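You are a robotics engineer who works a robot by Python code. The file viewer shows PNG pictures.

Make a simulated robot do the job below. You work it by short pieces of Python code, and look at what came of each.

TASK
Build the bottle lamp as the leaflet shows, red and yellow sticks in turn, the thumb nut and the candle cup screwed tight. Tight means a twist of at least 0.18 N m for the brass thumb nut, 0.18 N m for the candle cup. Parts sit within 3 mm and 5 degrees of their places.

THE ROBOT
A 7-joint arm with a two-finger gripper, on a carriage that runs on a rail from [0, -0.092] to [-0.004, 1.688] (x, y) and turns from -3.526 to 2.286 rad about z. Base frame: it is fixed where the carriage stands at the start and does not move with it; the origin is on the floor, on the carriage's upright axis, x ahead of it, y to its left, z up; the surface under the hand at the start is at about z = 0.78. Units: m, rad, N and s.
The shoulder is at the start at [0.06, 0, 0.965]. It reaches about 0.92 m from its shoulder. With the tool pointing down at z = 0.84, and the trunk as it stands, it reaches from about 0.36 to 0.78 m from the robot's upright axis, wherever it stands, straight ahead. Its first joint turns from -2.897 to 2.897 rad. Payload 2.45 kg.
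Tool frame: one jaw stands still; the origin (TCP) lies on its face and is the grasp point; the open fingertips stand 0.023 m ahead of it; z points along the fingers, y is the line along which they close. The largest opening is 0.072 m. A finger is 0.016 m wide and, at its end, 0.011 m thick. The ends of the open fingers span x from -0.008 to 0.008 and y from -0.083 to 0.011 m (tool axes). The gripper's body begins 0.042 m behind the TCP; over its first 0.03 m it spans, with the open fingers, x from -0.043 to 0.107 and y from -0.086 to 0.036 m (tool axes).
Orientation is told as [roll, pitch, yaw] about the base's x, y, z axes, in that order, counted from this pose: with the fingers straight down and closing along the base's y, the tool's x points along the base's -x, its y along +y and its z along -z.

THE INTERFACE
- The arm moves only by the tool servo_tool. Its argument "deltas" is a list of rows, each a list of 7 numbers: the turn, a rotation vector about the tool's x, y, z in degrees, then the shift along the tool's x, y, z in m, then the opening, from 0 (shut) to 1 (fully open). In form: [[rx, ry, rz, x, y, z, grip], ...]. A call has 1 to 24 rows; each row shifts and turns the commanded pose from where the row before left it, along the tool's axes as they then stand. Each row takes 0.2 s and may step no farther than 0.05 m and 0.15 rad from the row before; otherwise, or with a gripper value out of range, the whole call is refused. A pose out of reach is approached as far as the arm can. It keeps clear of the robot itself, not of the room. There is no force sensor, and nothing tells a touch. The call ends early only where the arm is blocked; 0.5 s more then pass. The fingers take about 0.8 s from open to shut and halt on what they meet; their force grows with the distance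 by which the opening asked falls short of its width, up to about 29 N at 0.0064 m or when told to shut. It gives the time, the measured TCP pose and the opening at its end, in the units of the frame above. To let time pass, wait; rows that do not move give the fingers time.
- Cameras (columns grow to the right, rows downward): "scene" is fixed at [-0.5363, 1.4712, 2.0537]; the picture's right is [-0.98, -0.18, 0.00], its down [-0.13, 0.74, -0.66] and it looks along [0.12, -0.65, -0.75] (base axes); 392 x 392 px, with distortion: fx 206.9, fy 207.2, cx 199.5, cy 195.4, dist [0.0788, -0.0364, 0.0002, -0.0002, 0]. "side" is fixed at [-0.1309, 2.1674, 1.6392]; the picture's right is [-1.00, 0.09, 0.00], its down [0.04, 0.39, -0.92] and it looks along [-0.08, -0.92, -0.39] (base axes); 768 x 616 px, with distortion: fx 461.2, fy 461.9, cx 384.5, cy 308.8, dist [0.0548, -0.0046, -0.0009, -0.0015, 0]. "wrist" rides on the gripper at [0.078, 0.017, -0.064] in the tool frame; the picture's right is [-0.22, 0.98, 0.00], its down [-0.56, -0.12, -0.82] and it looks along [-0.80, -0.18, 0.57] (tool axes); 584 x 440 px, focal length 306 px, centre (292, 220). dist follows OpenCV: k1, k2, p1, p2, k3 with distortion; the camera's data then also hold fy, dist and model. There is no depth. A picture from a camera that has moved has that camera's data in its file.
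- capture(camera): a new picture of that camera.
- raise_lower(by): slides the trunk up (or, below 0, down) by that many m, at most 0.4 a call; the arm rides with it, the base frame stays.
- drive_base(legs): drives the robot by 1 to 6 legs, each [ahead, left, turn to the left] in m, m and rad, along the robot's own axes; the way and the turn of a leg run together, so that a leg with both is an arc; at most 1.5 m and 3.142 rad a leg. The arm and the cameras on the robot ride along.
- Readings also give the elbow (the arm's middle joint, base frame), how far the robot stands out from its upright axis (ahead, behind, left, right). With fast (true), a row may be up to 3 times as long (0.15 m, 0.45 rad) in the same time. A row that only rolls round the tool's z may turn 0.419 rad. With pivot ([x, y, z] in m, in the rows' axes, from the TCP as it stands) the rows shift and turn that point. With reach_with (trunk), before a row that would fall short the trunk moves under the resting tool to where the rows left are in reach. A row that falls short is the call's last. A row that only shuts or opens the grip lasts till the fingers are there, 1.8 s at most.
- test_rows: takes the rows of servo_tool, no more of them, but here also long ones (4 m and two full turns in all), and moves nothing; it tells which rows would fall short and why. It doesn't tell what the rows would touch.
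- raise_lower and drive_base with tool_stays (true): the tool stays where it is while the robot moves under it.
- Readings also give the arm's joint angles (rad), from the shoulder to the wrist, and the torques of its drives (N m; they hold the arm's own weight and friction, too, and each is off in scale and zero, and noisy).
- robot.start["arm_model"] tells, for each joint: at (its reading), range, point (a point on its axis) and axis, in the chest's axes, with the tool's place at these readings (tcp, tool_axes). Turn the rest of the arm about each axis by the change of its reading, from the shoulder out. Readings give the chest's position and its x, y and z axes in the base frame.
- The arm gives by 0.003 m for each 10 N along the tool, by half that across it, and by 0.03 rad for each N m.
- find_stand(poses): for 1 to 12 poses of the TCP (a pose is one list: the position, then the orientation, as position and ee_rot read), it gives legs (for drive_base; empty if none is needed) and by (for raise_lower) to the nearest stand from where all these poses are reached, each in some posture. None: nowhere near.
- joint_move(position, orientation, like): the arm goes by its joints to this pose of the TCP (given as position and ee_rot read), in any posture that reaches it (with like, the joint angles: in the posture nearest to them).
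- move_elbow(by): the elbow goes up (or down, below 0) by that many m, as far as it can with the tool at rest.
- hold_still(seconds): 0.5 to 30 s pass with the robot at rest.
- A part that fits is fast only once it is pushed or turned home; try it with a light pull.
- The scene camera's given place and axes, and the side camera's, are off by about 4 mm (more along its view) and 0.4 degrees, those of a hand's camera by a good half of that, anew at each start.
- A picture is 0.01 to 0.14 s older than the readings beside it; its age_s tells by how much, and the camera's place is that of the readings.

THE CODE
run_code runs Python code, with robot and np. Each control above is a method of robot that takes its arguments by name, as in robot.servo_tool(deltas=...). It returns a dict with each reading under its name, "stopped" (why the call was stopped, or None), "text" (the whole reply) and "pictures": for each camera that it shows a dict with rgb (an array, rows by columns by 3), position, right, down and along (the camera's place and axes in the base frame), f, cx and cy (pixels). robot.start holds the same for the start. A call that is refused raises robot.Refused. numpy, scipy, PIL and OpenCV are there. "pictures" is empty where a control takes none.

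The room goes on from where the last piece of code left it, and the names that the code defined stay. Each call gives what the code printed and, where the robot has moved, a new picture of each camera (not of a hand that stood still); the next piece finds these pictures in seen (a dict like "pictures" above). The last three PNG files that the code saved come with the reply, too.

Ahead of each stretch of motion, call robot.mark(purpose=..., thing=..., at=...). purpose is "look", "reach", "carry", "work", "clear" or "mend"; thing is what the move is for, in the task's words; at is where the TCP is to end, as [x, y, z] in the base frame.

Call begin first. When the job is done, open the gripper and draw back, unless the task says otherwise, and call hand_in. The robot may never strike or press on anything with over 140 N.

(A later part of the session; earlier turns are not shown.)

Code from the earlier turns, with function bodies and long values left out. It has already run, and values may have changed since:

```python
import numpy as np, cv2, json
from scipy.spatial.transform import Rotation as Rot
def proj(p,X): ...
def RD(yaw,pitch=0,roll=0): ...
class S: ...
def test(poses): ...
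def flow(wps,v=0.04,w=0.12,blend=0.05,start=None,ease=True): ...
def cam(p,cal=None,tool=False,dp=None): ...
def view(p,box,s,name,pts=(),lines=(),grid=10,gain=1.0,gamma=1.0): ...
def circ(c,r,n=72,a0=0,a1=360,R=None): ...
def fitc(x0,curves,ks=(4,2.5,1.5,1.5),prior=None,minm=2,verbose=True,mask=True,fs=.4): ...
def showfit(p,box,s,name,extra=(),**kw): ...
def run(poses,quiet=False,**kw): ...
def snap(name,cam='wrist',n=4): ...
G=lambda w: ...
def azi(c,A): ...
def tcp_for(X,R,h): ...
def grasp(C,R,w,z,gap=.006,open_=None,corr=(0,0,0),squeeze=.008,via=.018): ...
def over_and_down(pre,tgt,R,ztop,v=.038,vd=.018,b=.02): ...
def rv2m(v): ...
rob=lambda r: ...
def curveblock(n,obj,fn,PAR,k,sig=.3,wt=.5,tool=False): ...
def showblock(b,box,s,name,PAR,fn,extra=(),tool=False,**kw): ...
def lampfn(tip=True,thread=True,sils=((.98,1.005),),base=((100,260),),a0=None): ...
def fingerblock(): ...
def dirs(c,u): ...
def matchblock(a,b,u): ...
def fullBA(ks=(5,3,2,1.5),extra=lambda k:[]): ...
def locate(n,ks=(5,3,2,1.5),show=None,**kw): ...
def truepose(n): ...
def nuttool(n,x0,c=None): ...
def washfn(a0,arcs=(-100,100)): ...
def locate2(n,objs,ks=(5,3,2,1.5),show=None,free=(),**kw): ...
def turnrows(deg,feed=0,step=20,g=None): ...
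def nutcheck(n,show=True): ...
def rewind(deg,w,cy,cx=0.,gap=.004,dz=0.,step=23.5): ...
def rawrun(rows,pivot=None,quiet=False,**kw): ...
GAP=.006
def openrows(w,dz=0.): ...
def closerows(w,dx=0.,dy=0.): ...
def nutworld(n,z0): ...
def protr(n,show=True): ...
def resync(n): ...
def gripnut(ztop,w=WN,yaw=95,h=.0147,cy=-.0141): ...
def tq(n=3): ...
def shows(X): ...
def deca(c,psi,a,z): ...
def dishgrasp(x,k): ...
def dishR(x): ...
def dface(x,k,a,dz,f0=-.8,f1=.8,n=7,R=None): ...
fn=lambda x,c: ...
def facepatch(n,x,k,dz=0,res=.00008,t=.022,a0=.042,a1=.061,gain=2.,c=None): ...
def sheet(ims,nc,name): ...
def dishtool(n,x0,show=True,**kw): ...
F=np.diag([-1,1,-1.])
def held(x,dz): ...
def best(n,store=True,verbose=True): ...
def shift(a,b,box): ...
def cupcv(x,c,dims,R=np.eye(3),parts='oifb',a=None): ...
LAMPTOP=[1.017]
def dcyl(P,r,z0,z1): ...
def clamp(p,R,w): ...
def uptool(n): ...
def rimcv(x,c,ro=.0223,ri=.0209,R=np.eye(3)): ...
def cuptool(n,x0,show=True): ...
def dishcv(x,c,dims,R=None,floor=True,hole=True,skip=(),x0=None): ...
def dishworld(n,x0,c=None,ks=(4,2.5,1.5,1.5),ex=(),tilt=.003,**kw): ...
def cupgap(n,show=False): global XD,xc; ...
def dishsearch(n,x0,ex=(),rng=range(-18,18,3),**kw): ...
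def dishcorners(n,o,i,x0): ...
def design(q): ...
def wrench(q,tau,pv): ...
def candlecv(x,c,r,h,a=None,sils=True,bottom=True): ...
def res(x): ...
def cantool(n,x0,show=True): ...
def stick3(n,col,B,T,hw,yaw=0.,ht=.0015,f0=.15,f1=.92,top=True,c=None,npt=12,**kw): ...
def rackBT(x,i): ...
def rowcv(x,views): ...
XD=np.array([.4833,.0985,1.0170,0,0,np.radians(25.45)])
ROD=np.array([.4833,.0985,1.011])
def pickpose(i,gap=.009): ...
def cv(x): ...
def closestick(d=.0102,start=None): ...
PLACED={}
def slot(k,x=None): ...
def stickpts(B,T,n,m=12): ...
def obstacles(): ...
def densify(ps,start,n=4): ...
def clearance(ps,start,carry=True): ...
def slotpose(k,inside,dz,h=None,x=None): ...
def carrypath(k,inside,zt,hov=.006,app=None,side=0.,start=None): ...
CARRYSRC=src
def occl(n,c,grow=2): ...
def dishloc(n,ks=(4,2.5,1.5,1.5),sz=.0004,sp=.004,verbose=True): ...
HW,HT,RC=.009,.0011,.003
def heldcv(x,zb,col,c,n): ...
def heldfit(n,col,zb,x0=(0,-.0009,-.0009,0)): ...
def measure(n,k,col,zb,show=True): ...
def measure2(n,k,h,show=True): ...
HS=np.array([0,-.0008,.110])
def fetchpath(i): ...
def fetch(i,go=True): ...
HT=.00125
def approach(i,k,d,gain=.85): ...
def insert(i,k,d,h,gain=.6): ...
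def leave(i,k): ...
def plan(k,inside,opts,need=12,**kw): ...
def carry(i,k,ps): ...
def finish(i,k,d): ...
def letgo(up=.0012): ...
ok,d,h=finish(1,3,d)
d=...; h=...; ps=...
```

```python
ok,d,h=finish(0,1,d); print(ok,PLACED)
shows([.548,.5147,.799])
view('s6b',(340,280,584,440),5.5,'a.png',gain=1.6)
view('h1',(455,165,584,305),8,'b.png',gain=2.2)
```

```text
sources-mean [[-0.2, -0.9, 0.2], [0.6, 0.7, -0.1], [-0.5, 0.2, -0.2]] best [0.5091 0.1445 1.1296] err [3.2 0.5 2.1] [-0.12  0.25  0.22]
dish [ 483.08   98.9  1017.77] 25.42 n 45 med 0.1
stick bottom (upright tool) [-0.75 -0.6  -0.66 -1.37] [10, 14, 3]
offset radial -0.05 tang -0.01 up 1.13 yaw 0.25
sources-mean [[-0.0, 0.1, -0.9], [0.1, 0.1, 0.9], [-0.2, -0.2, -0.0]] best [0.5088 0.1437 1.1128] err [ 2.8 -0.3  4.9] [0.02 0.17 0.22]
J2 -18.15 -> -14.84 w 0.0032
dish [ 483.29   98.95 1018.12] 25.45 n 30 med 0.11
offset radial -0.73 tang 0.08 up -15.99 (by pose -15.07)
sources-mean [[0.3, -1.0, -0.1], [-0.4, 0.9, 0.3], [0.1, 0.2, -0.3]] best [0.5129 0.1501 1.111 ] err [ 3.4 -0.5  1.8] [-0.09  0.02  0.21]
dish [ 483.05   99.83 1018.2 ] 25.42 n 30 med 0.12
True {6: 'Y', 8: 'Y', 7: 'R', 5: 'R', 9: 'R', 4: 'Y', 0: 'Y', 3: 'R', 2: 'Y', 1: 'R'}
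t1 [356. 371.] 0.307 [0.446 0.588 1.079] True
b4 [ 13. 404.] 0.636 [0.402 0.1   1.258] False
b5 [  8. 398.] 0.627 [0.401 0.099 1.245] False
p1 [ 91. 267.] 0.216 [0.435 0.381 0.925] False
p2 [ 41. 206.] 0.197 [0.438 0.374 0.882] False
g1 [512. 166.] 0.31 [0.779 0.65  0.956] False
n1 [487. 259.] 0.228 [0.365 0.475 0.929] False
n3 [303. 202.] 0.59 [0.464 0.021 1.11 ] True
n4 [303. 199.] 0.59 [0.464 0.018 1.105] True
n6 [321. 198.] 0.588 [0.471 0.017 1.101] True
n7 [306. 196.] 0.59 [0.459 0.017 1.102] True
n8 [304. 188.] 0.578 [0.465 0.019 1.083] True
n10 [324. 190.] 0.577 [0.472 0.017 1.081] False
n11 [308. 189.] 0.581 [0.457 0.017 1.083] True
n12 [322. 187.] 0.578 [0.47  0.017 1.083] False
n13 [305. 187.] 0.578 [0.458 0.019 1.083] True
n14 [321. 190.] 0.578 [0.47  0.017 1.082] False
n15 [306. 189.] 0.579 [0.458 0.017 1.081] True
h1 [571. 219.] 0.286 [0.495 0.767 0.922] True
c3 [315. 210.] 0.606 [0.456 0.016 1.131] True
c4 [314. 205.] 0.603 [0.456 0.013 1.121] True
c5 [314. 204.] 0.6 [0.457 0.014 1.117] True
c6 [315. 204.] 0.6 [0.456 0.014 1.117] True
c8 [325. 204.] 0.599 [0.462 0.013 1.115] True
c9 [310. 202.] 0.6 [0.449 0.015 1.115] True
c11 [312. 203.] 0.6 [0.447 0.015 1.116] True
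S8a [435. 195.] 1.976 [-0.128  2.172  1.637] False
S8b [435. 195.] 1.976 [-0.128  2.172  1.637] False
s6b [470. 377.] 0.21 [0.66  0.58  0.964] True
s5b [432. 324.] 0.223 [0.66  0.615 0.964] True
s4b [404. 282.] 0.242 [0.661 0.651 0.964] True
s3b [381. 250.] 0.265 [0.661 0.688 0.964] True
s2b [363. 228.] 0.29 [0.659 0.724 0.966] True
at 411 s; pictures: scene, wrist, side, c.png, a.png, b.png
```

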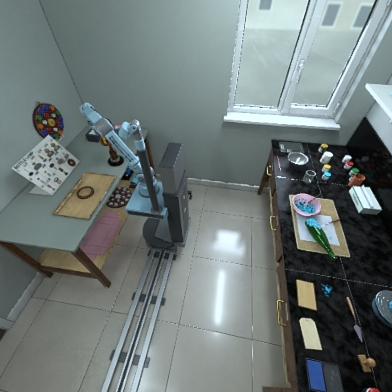

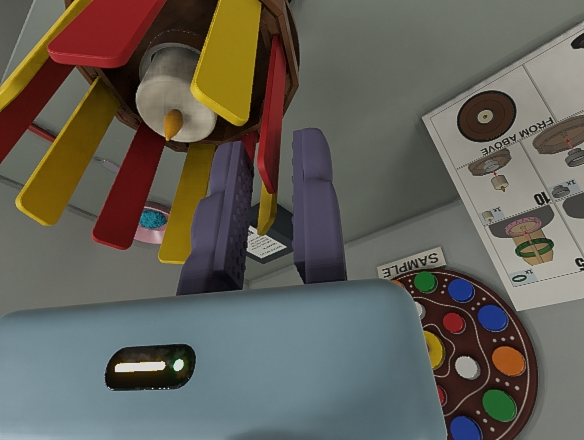

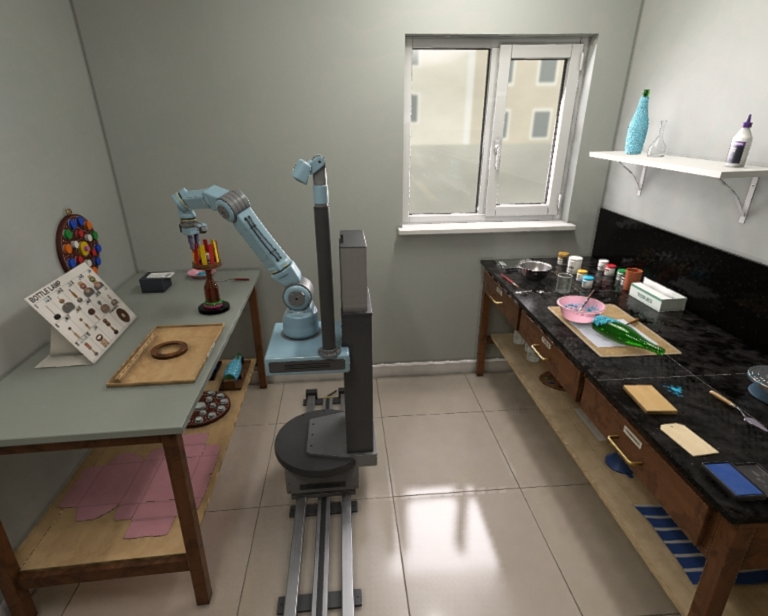

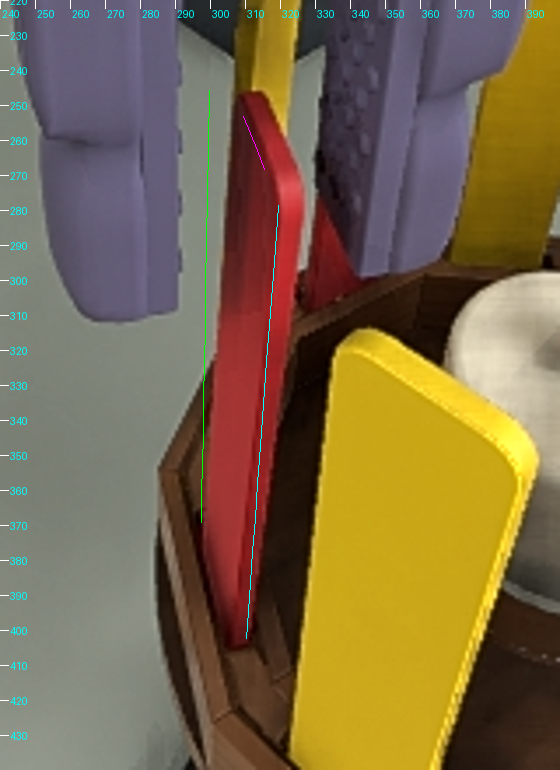

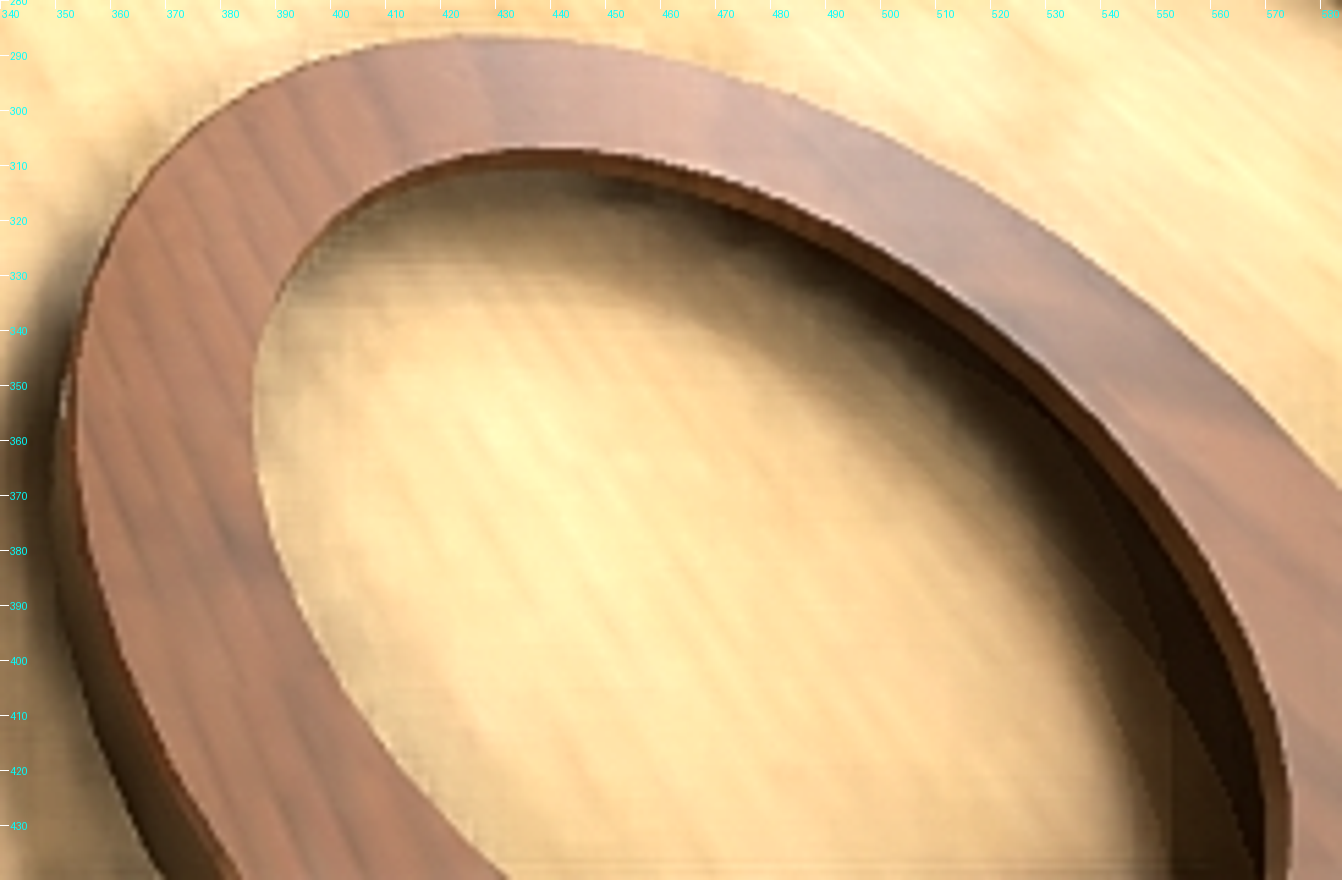

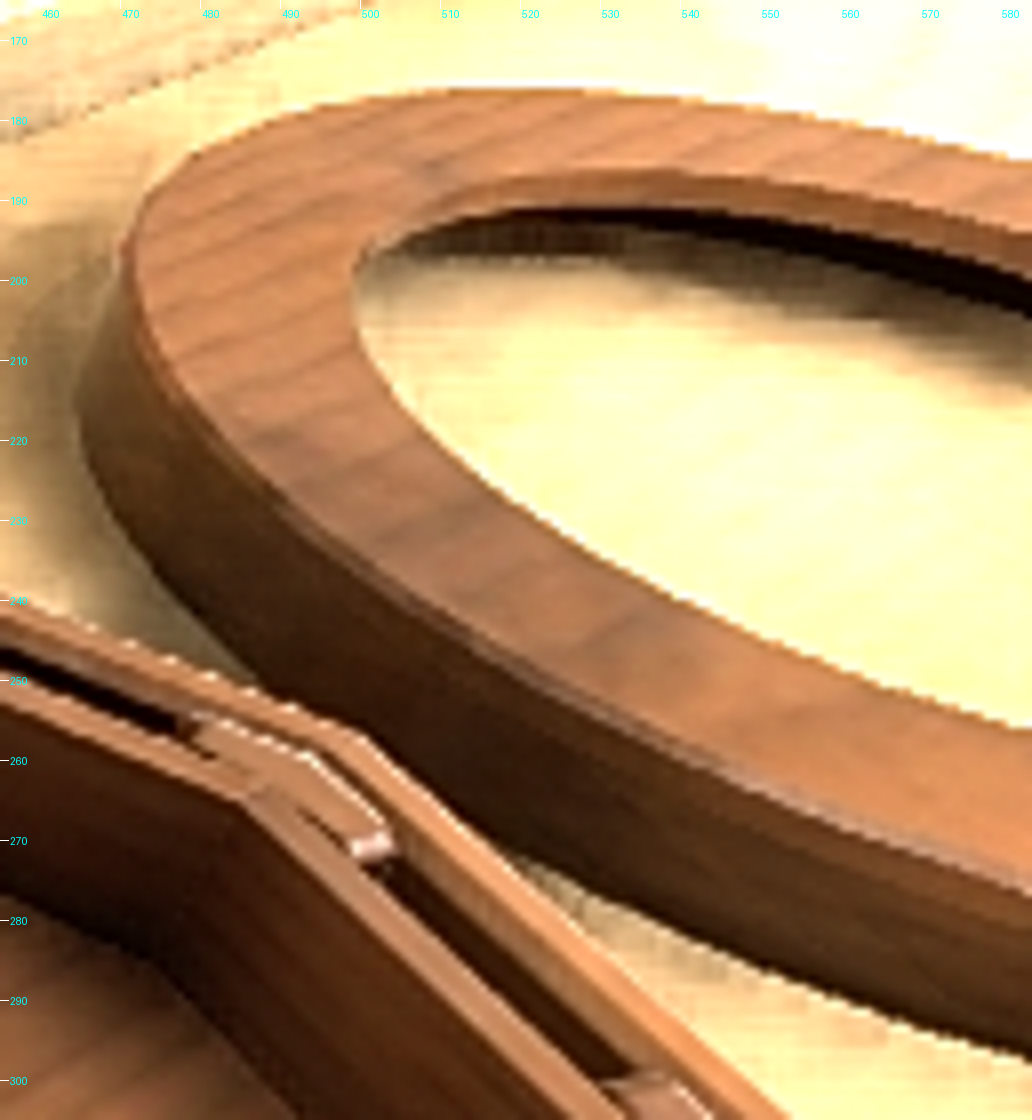

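```python
def ringcv(x,c,dims,R=np.eye(3),a=None,parts='oitb'):
    ro,ri,tp,hh=dims; X=np.array(x[:3]); a=azi(c,X) if a is None else a; out=[]
    if 'o' in parts: out.append((circ(X+R@[0,0,-.0003],ro-.0003,30,a+110,a+250,R=R),dict(kmax=4)))
    if 'i' in parts: out+=[(circ(X,ri,24,a-70,a+70,R=R),dict(kmax=4)),(circ(X,ri,24,a+115,a+245,R=R),dict(kmax=2))]
    if 't' in parts: out.append((circ(X+R@[0,0,-tp],ri,24,a+125,a+235,R=R),dict(kmax=2)))
    if 'b' in parts: out.append((circ(X+R@[0,0,-hh],ro,30,a-70,a+70,R=R),dict(kmax=4)))
    return out
VS=['t1','s6b','s5b','s4b','s3b','h1','s2b']
x=fitc([.548,.5147,.7995,.0637,.0446,.0035,.0135],lambda x:[(n,cam(n),X,o) for n in VS for X,o in ringcv(x,cam(n),x[3:])],ks=(4,2.5,1.5,1.5))
RING=x.copy()
showfit('s5b',(320,240,584,440),5,'a.png',gain=1.4)
def leans(n,ks_):
    c=cam(n); xd=dishloc(n); L=[];out={}
    for k in ks_:
        c_,nn,th=slot(k,xd); tt=np.array([-nn[1],nn[0],0])
        cv=lambda x:stick3(n,PLACED[k],c_-[0,0,.016]-nn*x[0]*.06,c_+[0,0,x[2]]+nn*x[0]+tt*x[1],HW,yaw=np.radians(th),ht=HT,f0=.6,f1=.95,npt=8)
        x=fitc([0,0,.087],cv,ks=(10,5,2,1.5),prior=lambda x:[x[1]/.001*.3,(x[2]-.087)/.0007*.3],verbose=False); L+=[proj(c,q[2]) for q in fitc.cur]
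        out[k]=x; print(k,round(th),(x*1000).round(1),[int(o[2].sum()) for o in fitc.obs])
    return L,out
L,out=leans('s0c',[4,5,6,7,8,9,2]); view('s0c',(250,180,584,440),4,'b.png',gain=1.2,lines=L)
```

```text
fit [547.57 513.81 799.88  63.76  44.76   3.72  14.74] sd [0.04 0.05 0.05 0.05 0.03 0.08 0.11] n [31, 20, 24, 16, 9, 24, 12, 24, 25, 10, 31, 25, 25, 24, 19, 26, 21, 25, 16, 25, 21, 12, 19, 0, 13, 14, 15, 12, 12, 18, 17, 14, 14, 10, 16] med 0.41
dish [ 482.82   99.37 1017.52] 25.39 n 51 med 0.1
4 169 [-0.2 -0.2 86.9] [0, 1, 3]
5 205 [ 1.6  1.8 86.4] [8, 3, 4]
6 241 [ 4.1  2.9 85.2] [8, 8, 4]
7 277 [-2.4  0.8 85.8] [8, 8, 4]
8 313 [ 8.7 -2.1 82.9] [8, 8, 4]
9 349 [-2.9  0.  87. ] [0, 4, 0]
2 97 [ 1.8 -0.7 87.1] [6, 8, 4]
at 411 s; pictures: a.png, b.png
```

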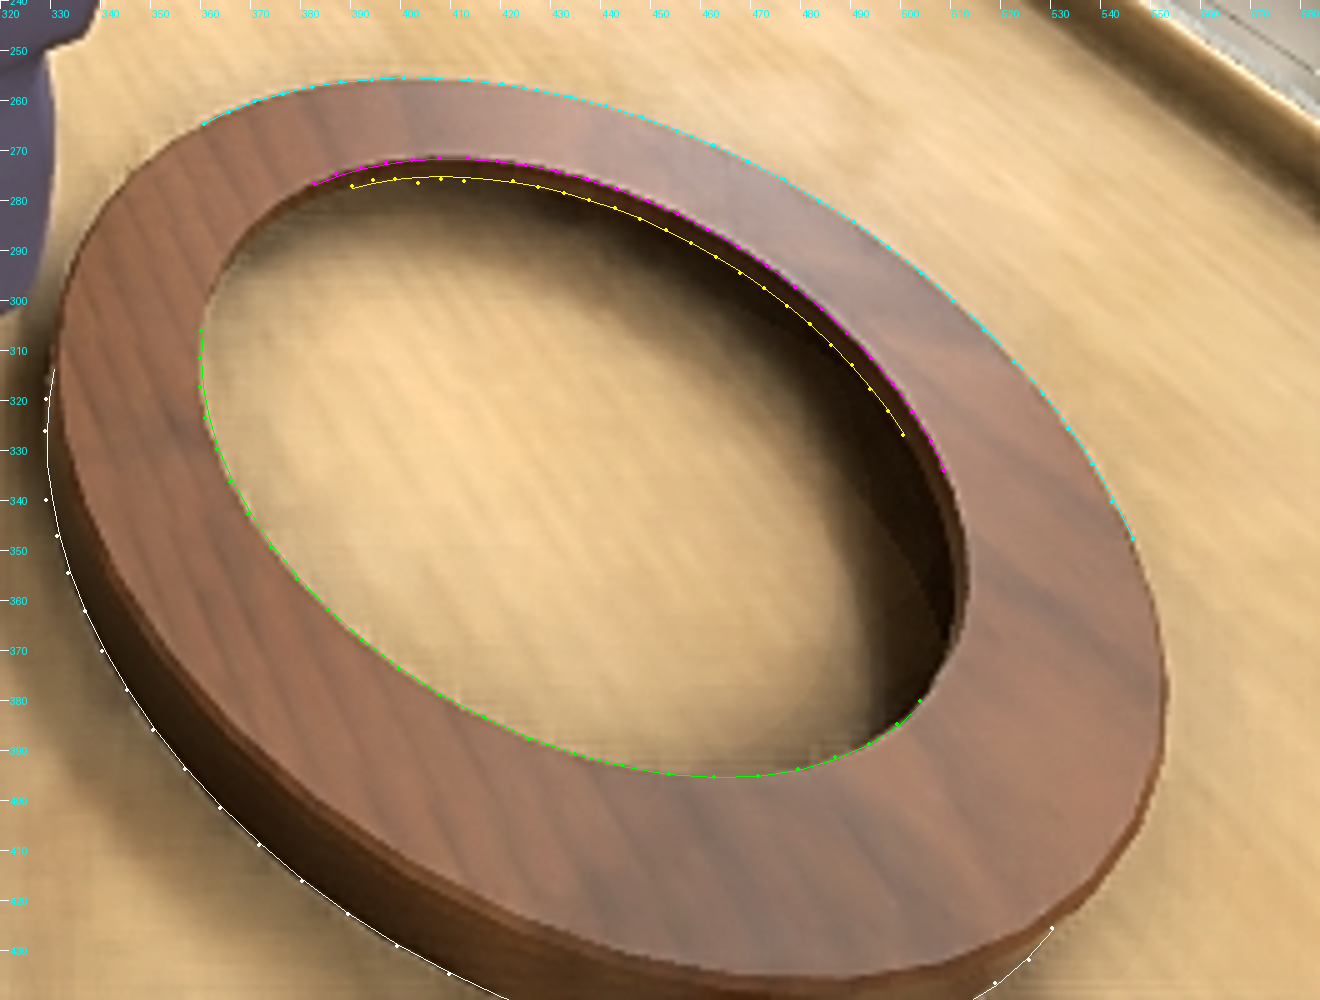

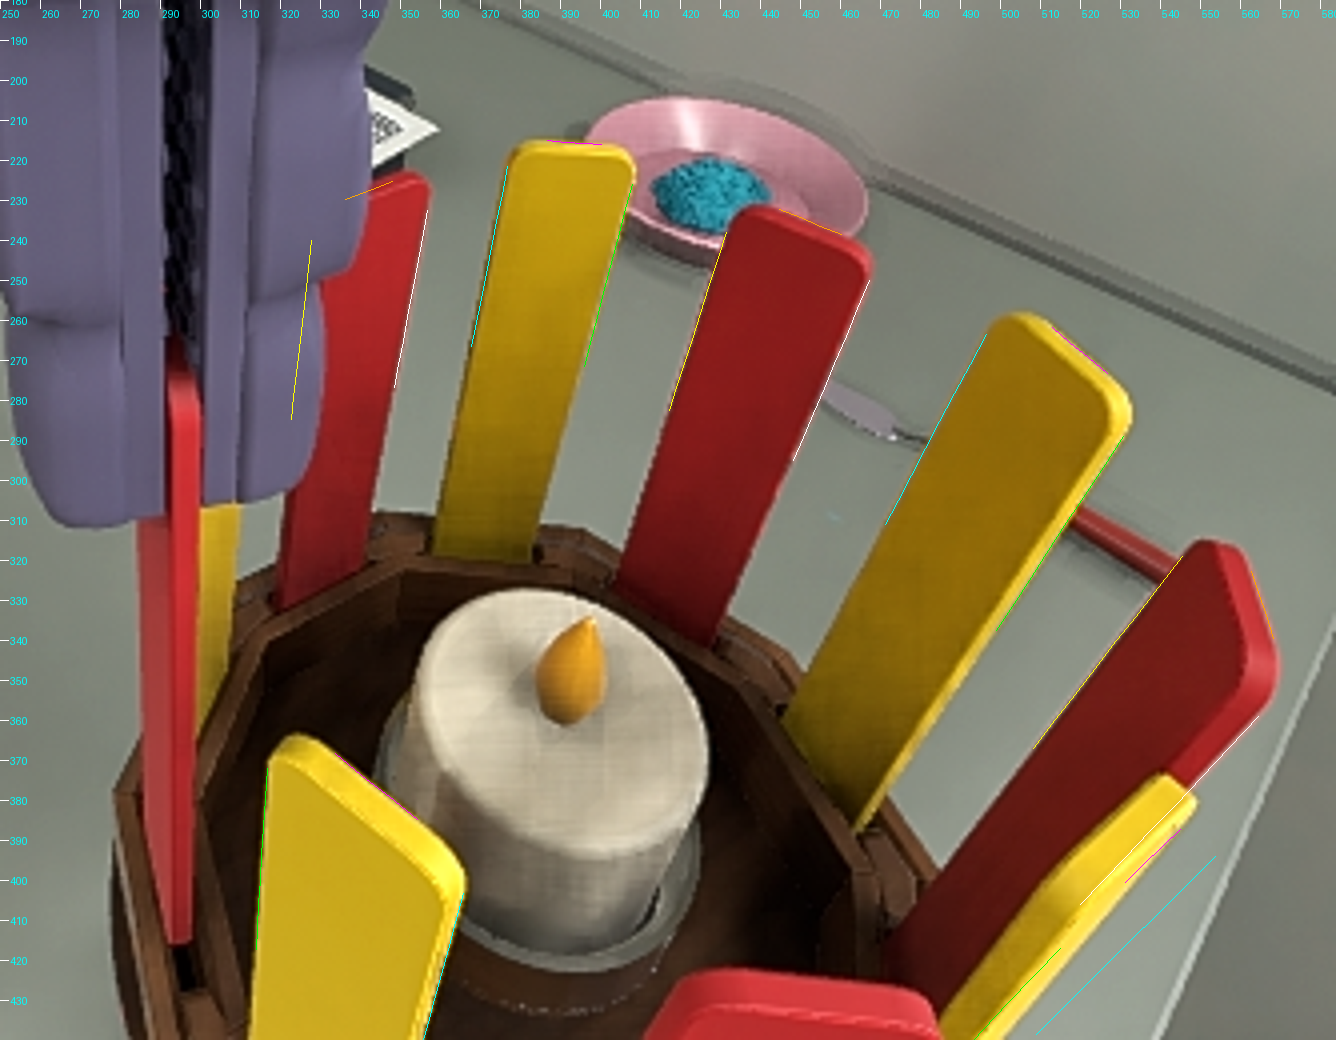

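```python
XDS={n:dishloc(n,verbose=False) for n in ['s3c','s1c','s2c','s2h','s0c','s0h','s1h','s3h']}
order={6:0,8:1,7:2,5:3,9:4,4:5,0:6,3:7,2:8,1:9}; avail={'s3c':5,'s3h':6,'s1c':6,'s1h':7,'s2c':7,'s2h':8,'s0c':8,'s0h':9}
LE={}; OV={n:[] for n in XDS}
for k in range(10):
    vs=[n for n in XDS if order[k]<=avail[n]]
    def cv(x):
        out=[]
        for n in vs:
            c_,nn,th=slot(k,XDS[n]); tt=np.array([-nn[1],nn[0],0])
            out+=stick3(n,PLACED[k],c_-[0,0,.016]-nn*x[0]*.06,c_+[0,0,x[2]]+nn*x[0]+tt*x[1],HW,yaw=np.radians(th),ht=HT,f0=.6,f1=.95,npt=8)
        return out
    x=fitc([0,0,.0865],cv,ks=(10,5,2,1.5),prior=lambda x:[x[1]/.001*.3,(x[2]-.0865)/.001*.3],verbose=False); LE[k]=x
    for q in fitc.cur: OV[q[0]].append(proj(q[1],q[2]))
    print(k,round(slot(k)[2]),PLACED[k],(x*1000).round(1),sum(int(o[2].sum()) for o in fitc.obs))
view('s0h',(230,150,584,440),3.6,'a.png',gain=1.2,lines=OV['s0h']); view('s2c',(0,180,354,440),3.6,'b.png',gain=1.2,lines=OV['s2c'])
```

```text
0 25 Y [-2.4  0.3 88.3] 27
1 61 R [-2.6  0.8 86.5] 15
2 97 Y [ 2.5 -0.5 88.5] 55
3 133 R [ 2.6 -0.3 88.5] 32
4 169 Y [-0.2  0.9 85.7] 48
5 205 R [ 0.6  0.  88. ] 140
6 241 Y [ 0.8  0.5 87.8] 129
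7 277 R [-5.8  0.4 88. ] 137
8 313 Y [ 0.3  0.9 88.4] 53
9 349 R [-3.   0.2 88. ] 26
at 411 s; pictures: a.png, b.png
```

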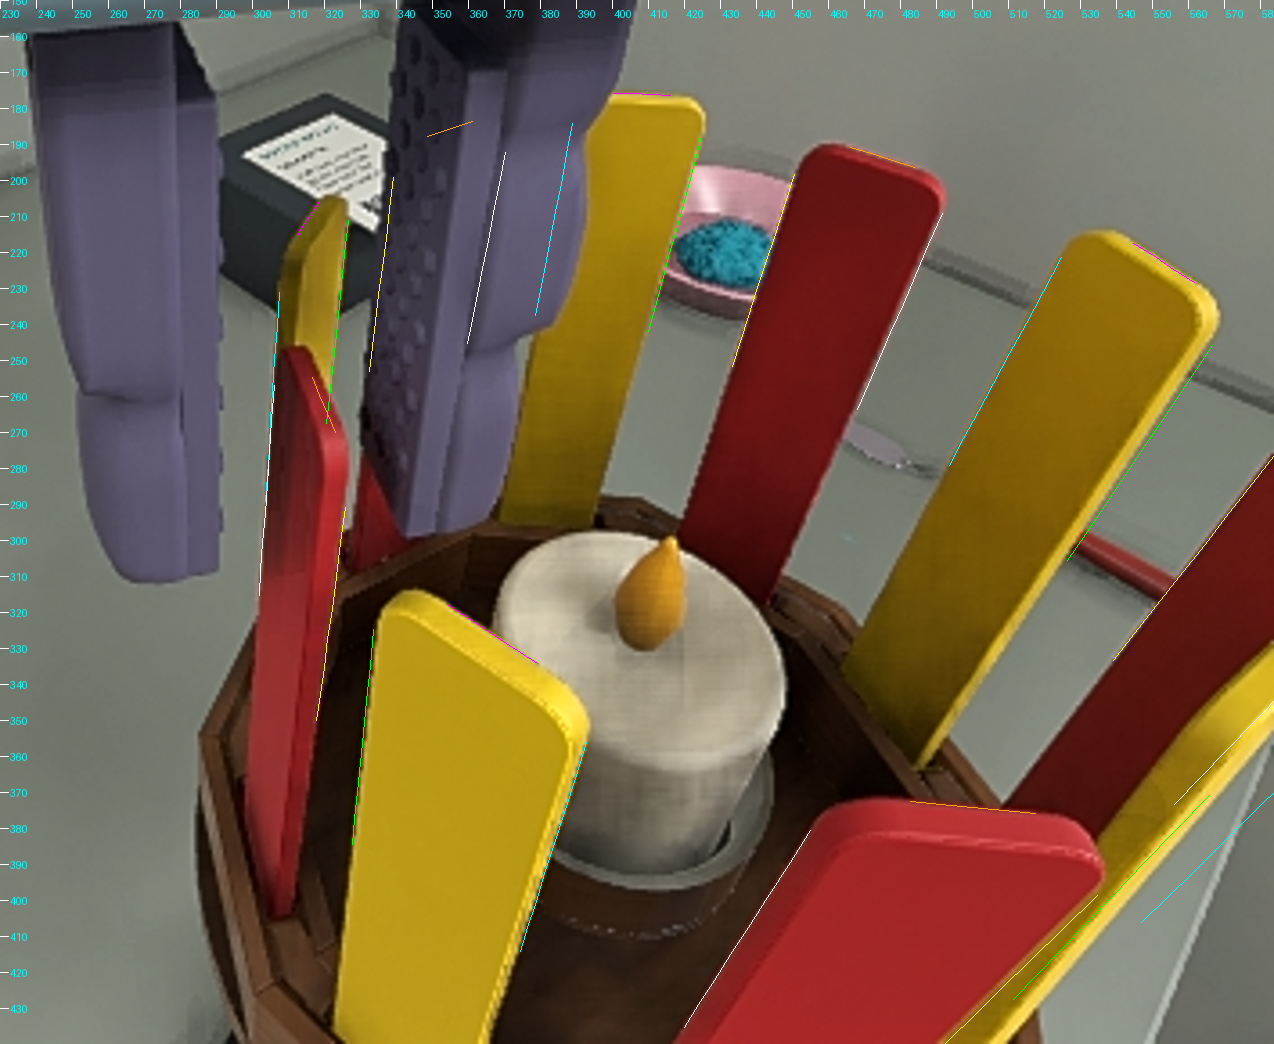

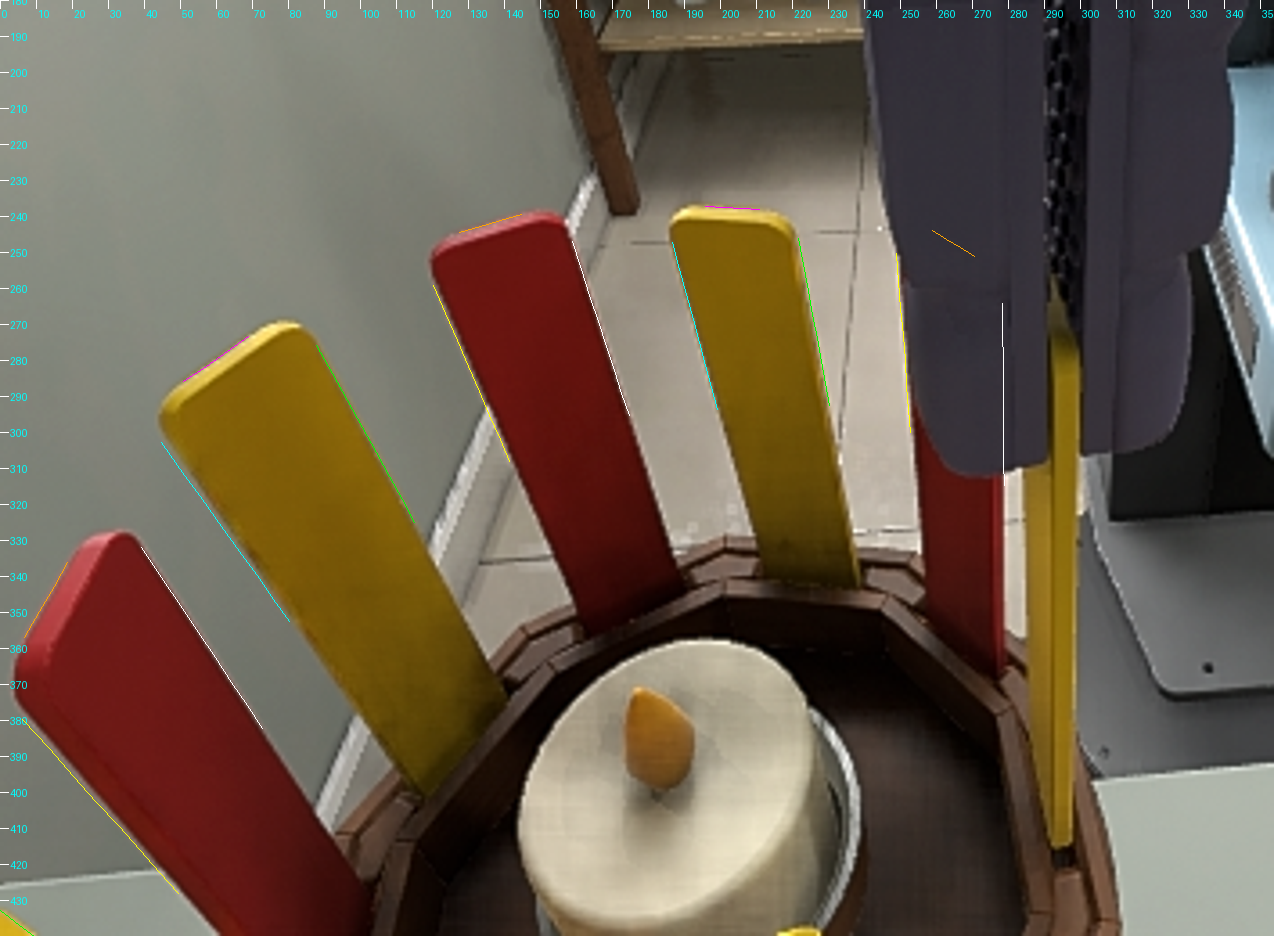

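```python
XD[:2]=[.4833,.0990]; ROD[:2]=XD[:2]
m,Rm=truepose('s0h'); S.p=m-[.0008,0,.0008]; S.cp=S.p.copy()
Rr=RD(-3); WR=RING[3]-RING[4]+.0007
Cr=np.array([RING[0],RING[1],0])+Rr@[0,RING[3]-WR/2,0]; hovr=Cr+[0,0,RING[2]+.023+.014]+Rr@[0,WR/2+GAP,0]
ps=flow([dict(p=S.p+[0,0,.042],b=.012),dict(p=S.p+[.006,.06,.045],R=RD(-24),g=G(.021),b=.04),dict(p=hovr+[0,0,.06],R=Rr,g=G(.033),b=.035),dict(p=hovr)],v=.044)
cl=clearance(ps,(S.p,S.R,S.g),carry=False).reshape(-1,4,3).min(1)*1000; print(len(ps),cl.round(0).T.astype(int).tolist()); test(ps)
robot.mark(purpose="reach",thing="wooden ring",at=[float(v) for v in hovr-[0,0,.025]])
r=run(ps); snap('q1'); m,Rm=best('q1'); c=cam('q1')
x=fitc(RING[:3],lambda x:[('q1',c,X,o) for X,o in ringcv(x,c,RING[3:])],ks=(4,4,2.5,1.5),prior=lambda x:[(x[2]-RING[2])/.0005*.3])
showfit('q1',(270,200,584,440),4,'a.png',gain=1.4)
```

```text
15 [[7, 13, 27, 46, 65, 74, 102, 138, 174, 210, 245, 281, 316, 346, 361], [29, 50, 77, 101, 118, 130, 148, 174, 206, 239, 275, 310, 345, 373, 386], [76, 97, 109, 103, 104, 116, 132, 146, 170, 202, 236, 272, 306, 334, 346]]
every row is in reach
t 414.3 stop None p [0.5511 0.583  0.8343] rpy [-0.36  0.07 -3.13] w 0.0322 | err [-0.1 -0.5 -2.6] [-0.35  0.09 -0.13] | vs accumulated [-0.1 -0.5 -2.6] [-0.35  0.09 -0.13]
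   q [-0.677, 0.766, -0.476, 1.763, 0.26, 0.859, -0.225] tau [1.3, -22.55, -2.37, -5.25, -0.16, -0.05, 0.01] chest z 0.965
sources-mean [[0.3, -0.5, 0.2], [-0.2, 0.4, -0.2], [-0.1, 0.2, 0.1]] best [0.5507 0.5835 0.8341] err [-0.5  0.  -2.7] [-0.34  0.14 -0.11]
fit [547.21 514.2  799.31] sd [0.04 0.04 0.06] n [18, 25, 15, 15, 15] med 0.2
at 414 s; pictures: scene, wrist, side, a.png
```

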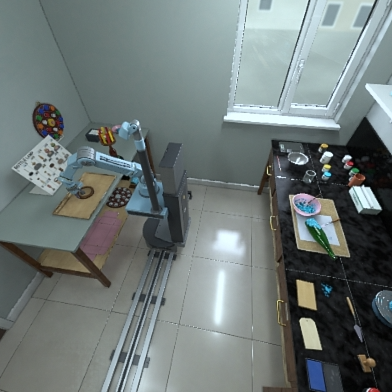

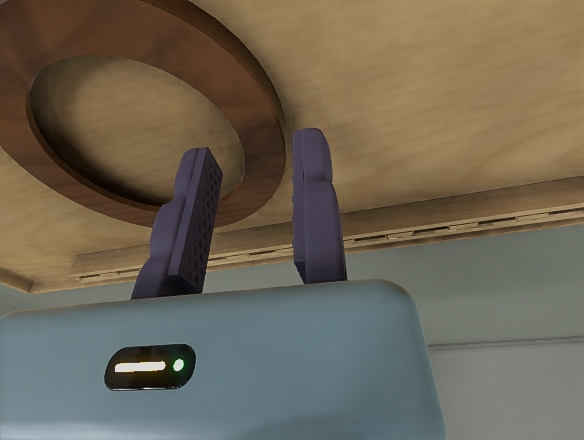

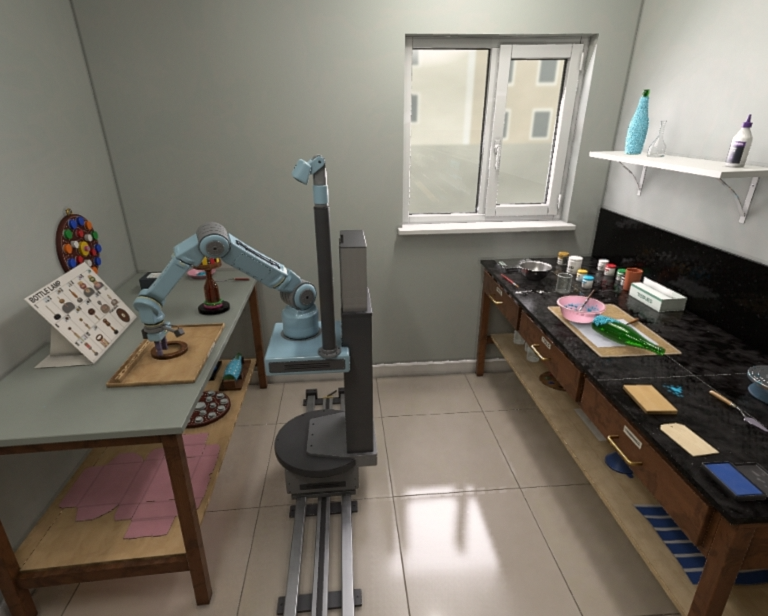

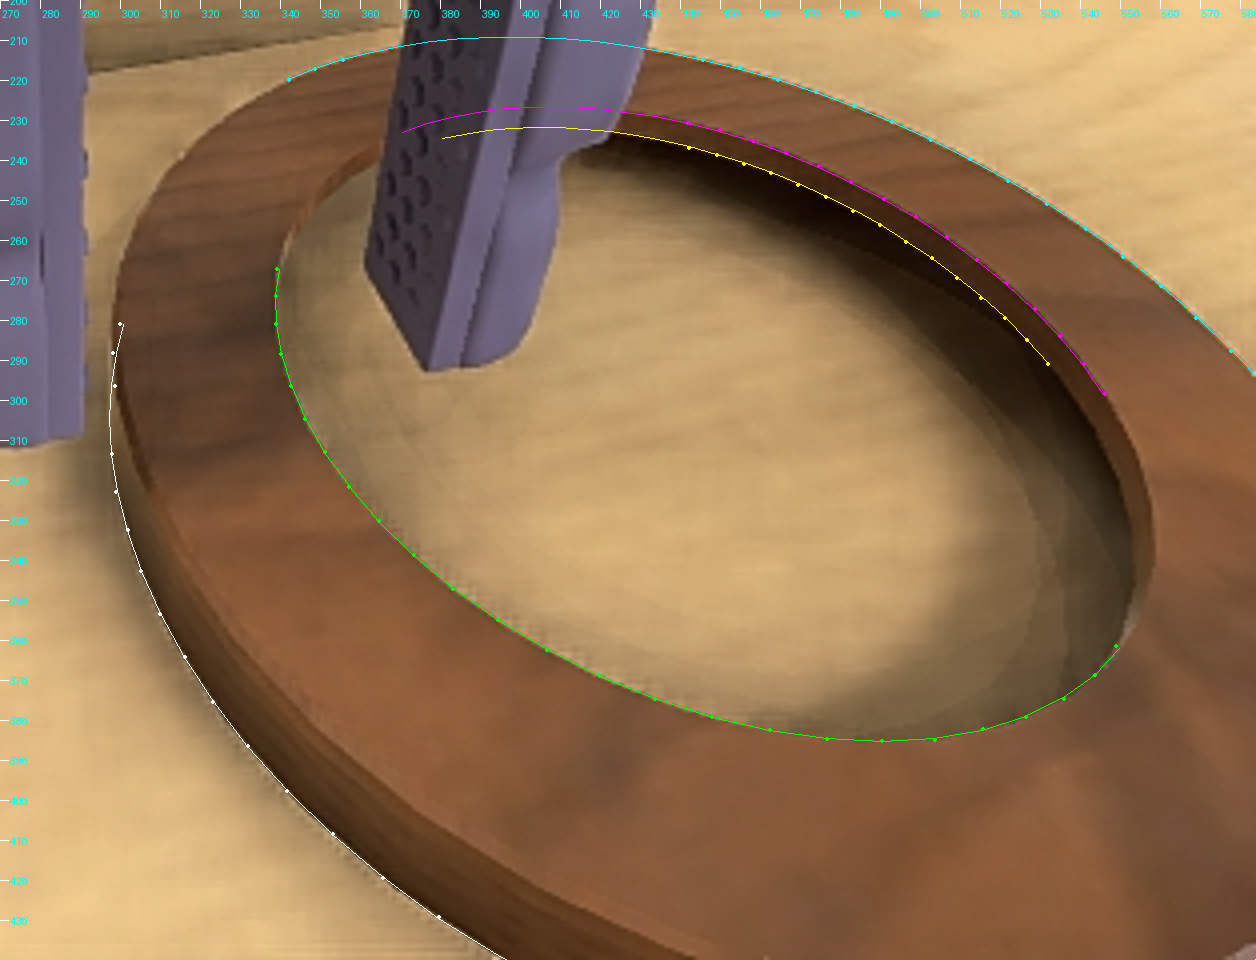

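```python
RING[:3]=x; S.p=S.p+[0,0,-.0024]; S.cp=S.p.copy()
Cr=np.array([RING[0],RING[1],0])+Rr@[0,RING[3]-WR/2,0]
r=run(grasp(Cr,Rr,WR,.8117,open_=.033,corr=np.array([.0004,0,0]),via=.012)); snap('q2'); best('q2')
def ringtool(n,x0,show=True,parts='oitb'):
    c=uptool(n); a=azi(c,x0)
    x=fitc(x0,lambda x:[(n,c,X,o) for X,o in ringcv(x,c,RING[3:],R=Rot.from_rotvec([x[3],x[4],0]).as_matrix(),a=a,parts=parts)],ks=(4,4,2.5,1.5),verbose=False)
    print('ring in upright tool',(x[:3]*1000).round(2),np.degrees(x[3:]).round(2),[int(o[2].sum()) for o in fitc.obs])
    if show: showfit(n,(270,150,584,440),4,'a.png',gain=1.4)
    return x
xr=ringtool('q2',[0,-.0634,-.012,0,0])
```

```text
t 416.0 stop None p [0.5508 0.5782 0.8136] rpy [-0.29  0.17 -2.71] w 0.0198 | err [-0.1 -0.3  1.9] [-0.28  0.19  0.29] | vs accumulated [-0.1 -0.3  1.9] [-0.28  0.19  0.29]
   q [-0.651, 0.796, -0.45, 1.778, 0.295, 0.801, -0.237] tau [0.75, -22.97, -2.72, -5.0, -0.26, 0.04, -0.05] chest z 0.965
sources-mean [[0.2, 0.1, -0.1], [-0.2, -0.1, 0.6], [-0.0, -0.0, -0.6]] best [0.5506 0.5781 0.8137] err [-0.4 -0.4  2. ] [-0.29  0.18  0.23]
ring in upright tool [  0.62 -64.06 -13.8 ] [ 0.37 -0.14] [16, 14, 18, 19, 12]
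at 416 s; pictures: scene, wrist, side, a.png
```

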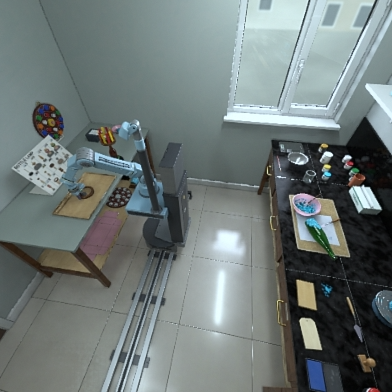

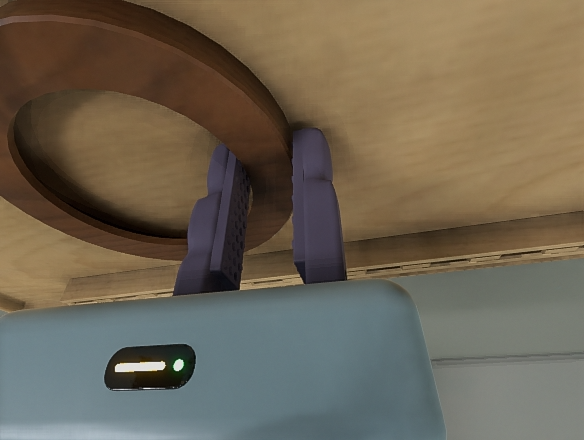

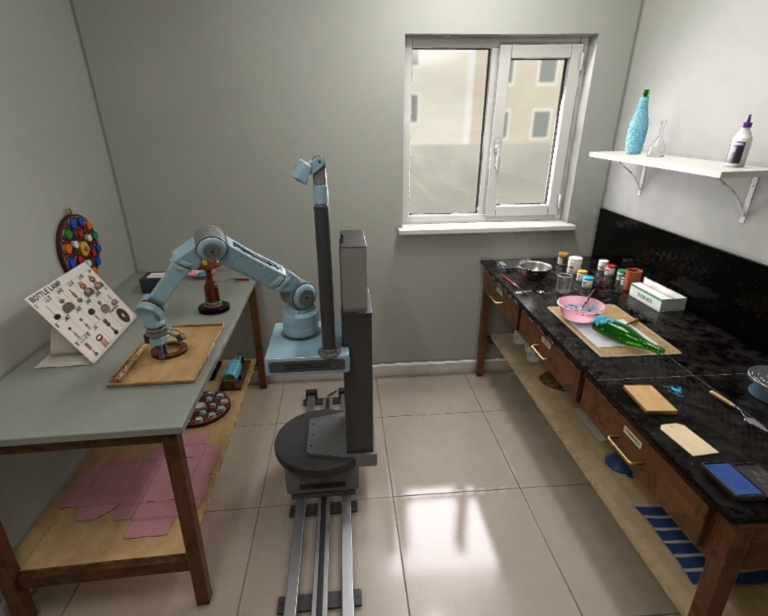

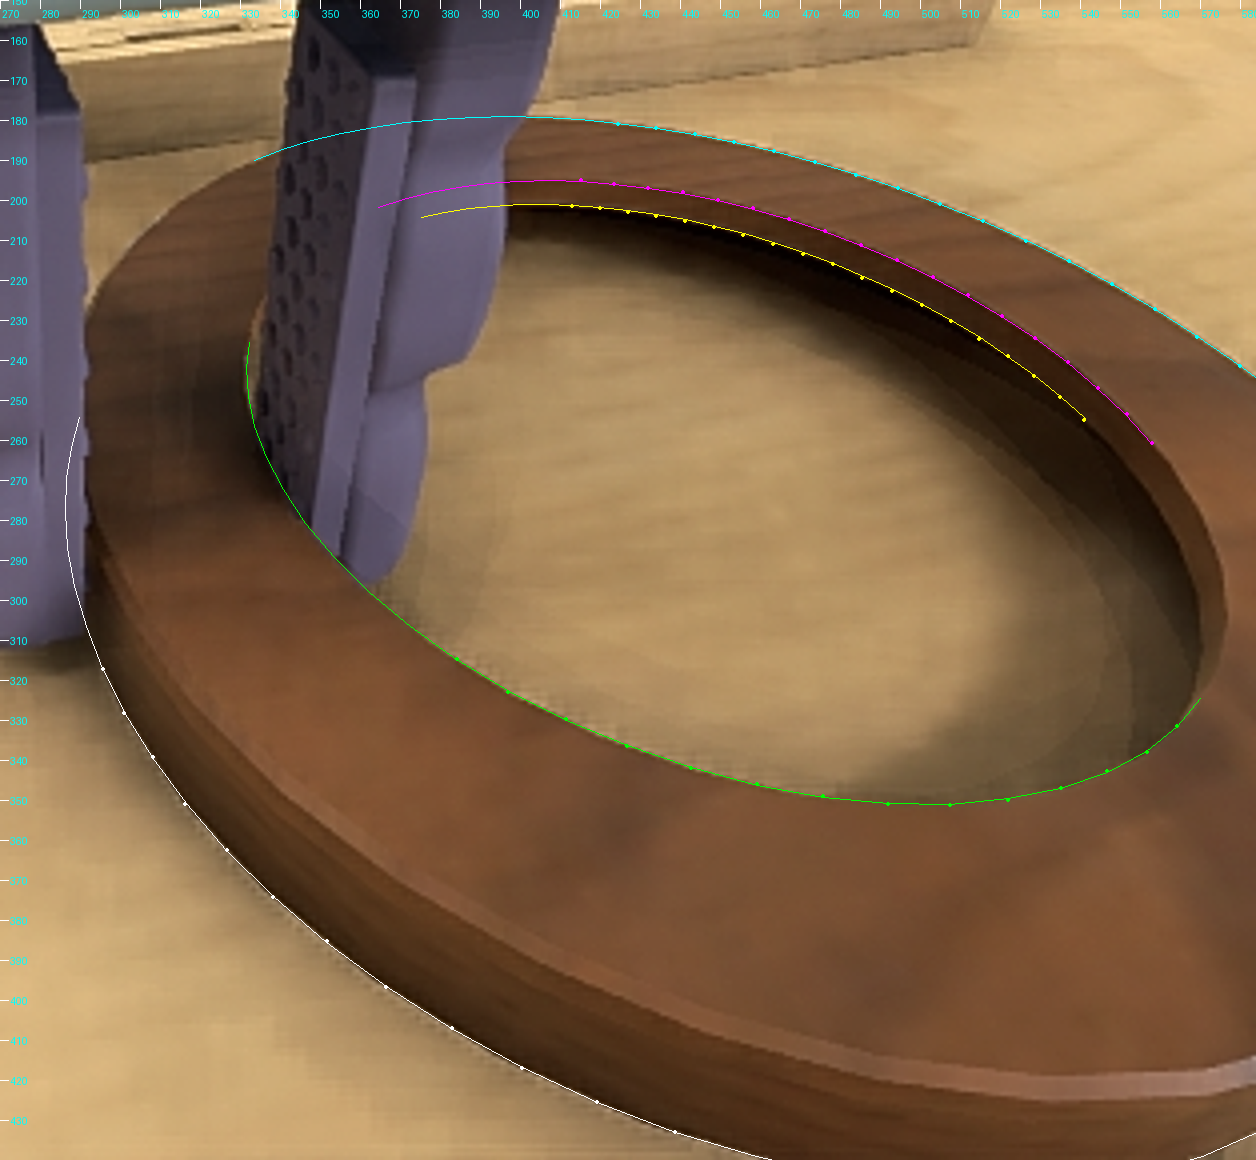

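```python
hr=F@(xr[:3]+[0,0,-.0142]); RL=RD(25.4); tgt=tcp_for([XD[0],XD[1],1.1045+.010],RL,hr)
ps=over_and_down([dict(p=S.p+[0,0,.06],b=.035),dict(p=[.50,.40,1.11],R=RD(10),b=.09),dict(p=[.475,.29,tgt[2]+.03],R=RD(18),b=.05)],tgt,RL,tgt[2]+.03,v=.04,b=.02)
LAMPTOP[0]=1.105
print([round(dcyl(np.vstack([circ(p+R@hr,r_) for r_ in (.064,.045)]),.0604,.995,1.105)*1000) for p,R,g in ps]); test(ps)
robot.mark(purpose="carry",thing="wooden ring",at=[float(v) for v in tgt-[0,0,.02]])
r=run(ps); snap('q3'); m,Rm=best('q3')
xr=ringtool('q3',xr,show=False)
Rr_=Rm@F@Rot.from_rotvec([xr[3],xr[4],0]).as_matrix(); Cw=m+Rm@F@xr[:3]
print('ring top centre - dish',((Cw-XD[:3])*1000).round(2),'tilt',np.degrees(Rr_[:2,2]).round(2))
c=cam('q3')
def stickmodel(n,xd,ks_=range(10),f0=.3):
    out=[]
    for k in ks_:
        c_,nn,th=slot(k,xd); tt=np.array([-nn[1],nn[0],0]); l=LN[k]
        out+=stick3(n,PLACED[k],c_-[0,0,.016]-nn*l*.06,c_+[0,0,.0875]+nn*l,HW,yaw=np.radians(th),ht=HT,f0=f0,f1=.95,npt=10)
    return out
LN=dict(enumerate(np.array([-2.3,-2.5,2.5,2.6,-2.9,.4,1.6,-5.2,.2,-2.7])/1000))
view('q3',(270,150,584,440),4,'a.png',gain=1.4,lines=[proj(c,q[2]) for q in stickmodel('q3',XD)])
```

```text
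[353, 328, 295, 262, 230, 200, 175, 151, 125, 96, 64, 39, 36, 40, 40, 35, 16, 10]
every row is in reach
t 420.1 stop None p [0.4568 0.1574 1.1439] rpy [-0.06  0.34 25.64] w 0.0191 | err [1.6 0.8 1.4] [-0.2   0.28  0.24] | vs accumulated [1.6 0.8 1.4] [-0.2   0.28  0.24]
   q [0.033, 0.316, -0.702, 1.494, -0.316, 1.689, -1.703] tau [1.23, -14.9, -1.79, -8.27, -0.12, -0.21, -0.12] chest z 0.965
sources-mean [[0.8, 0.4, -0.8], [-0.7, -0.6, 1.4], [-0.0, 0.3, -0.7]] best [0.456  0.157  1.1448] err [0.8 0.4 2.3] [-0.21  0.31  0.27]
ring in upright tool [  0.59 -63.96 -13.64] [ 0.4  -0.07] [16, 13, 18, 15, 12]
ring top centre - dish [  0.91   0.59 114.  ] tilt [ 0.42 -0.18]
at 420 s; pictures: scene, wrist, side, a.png
```

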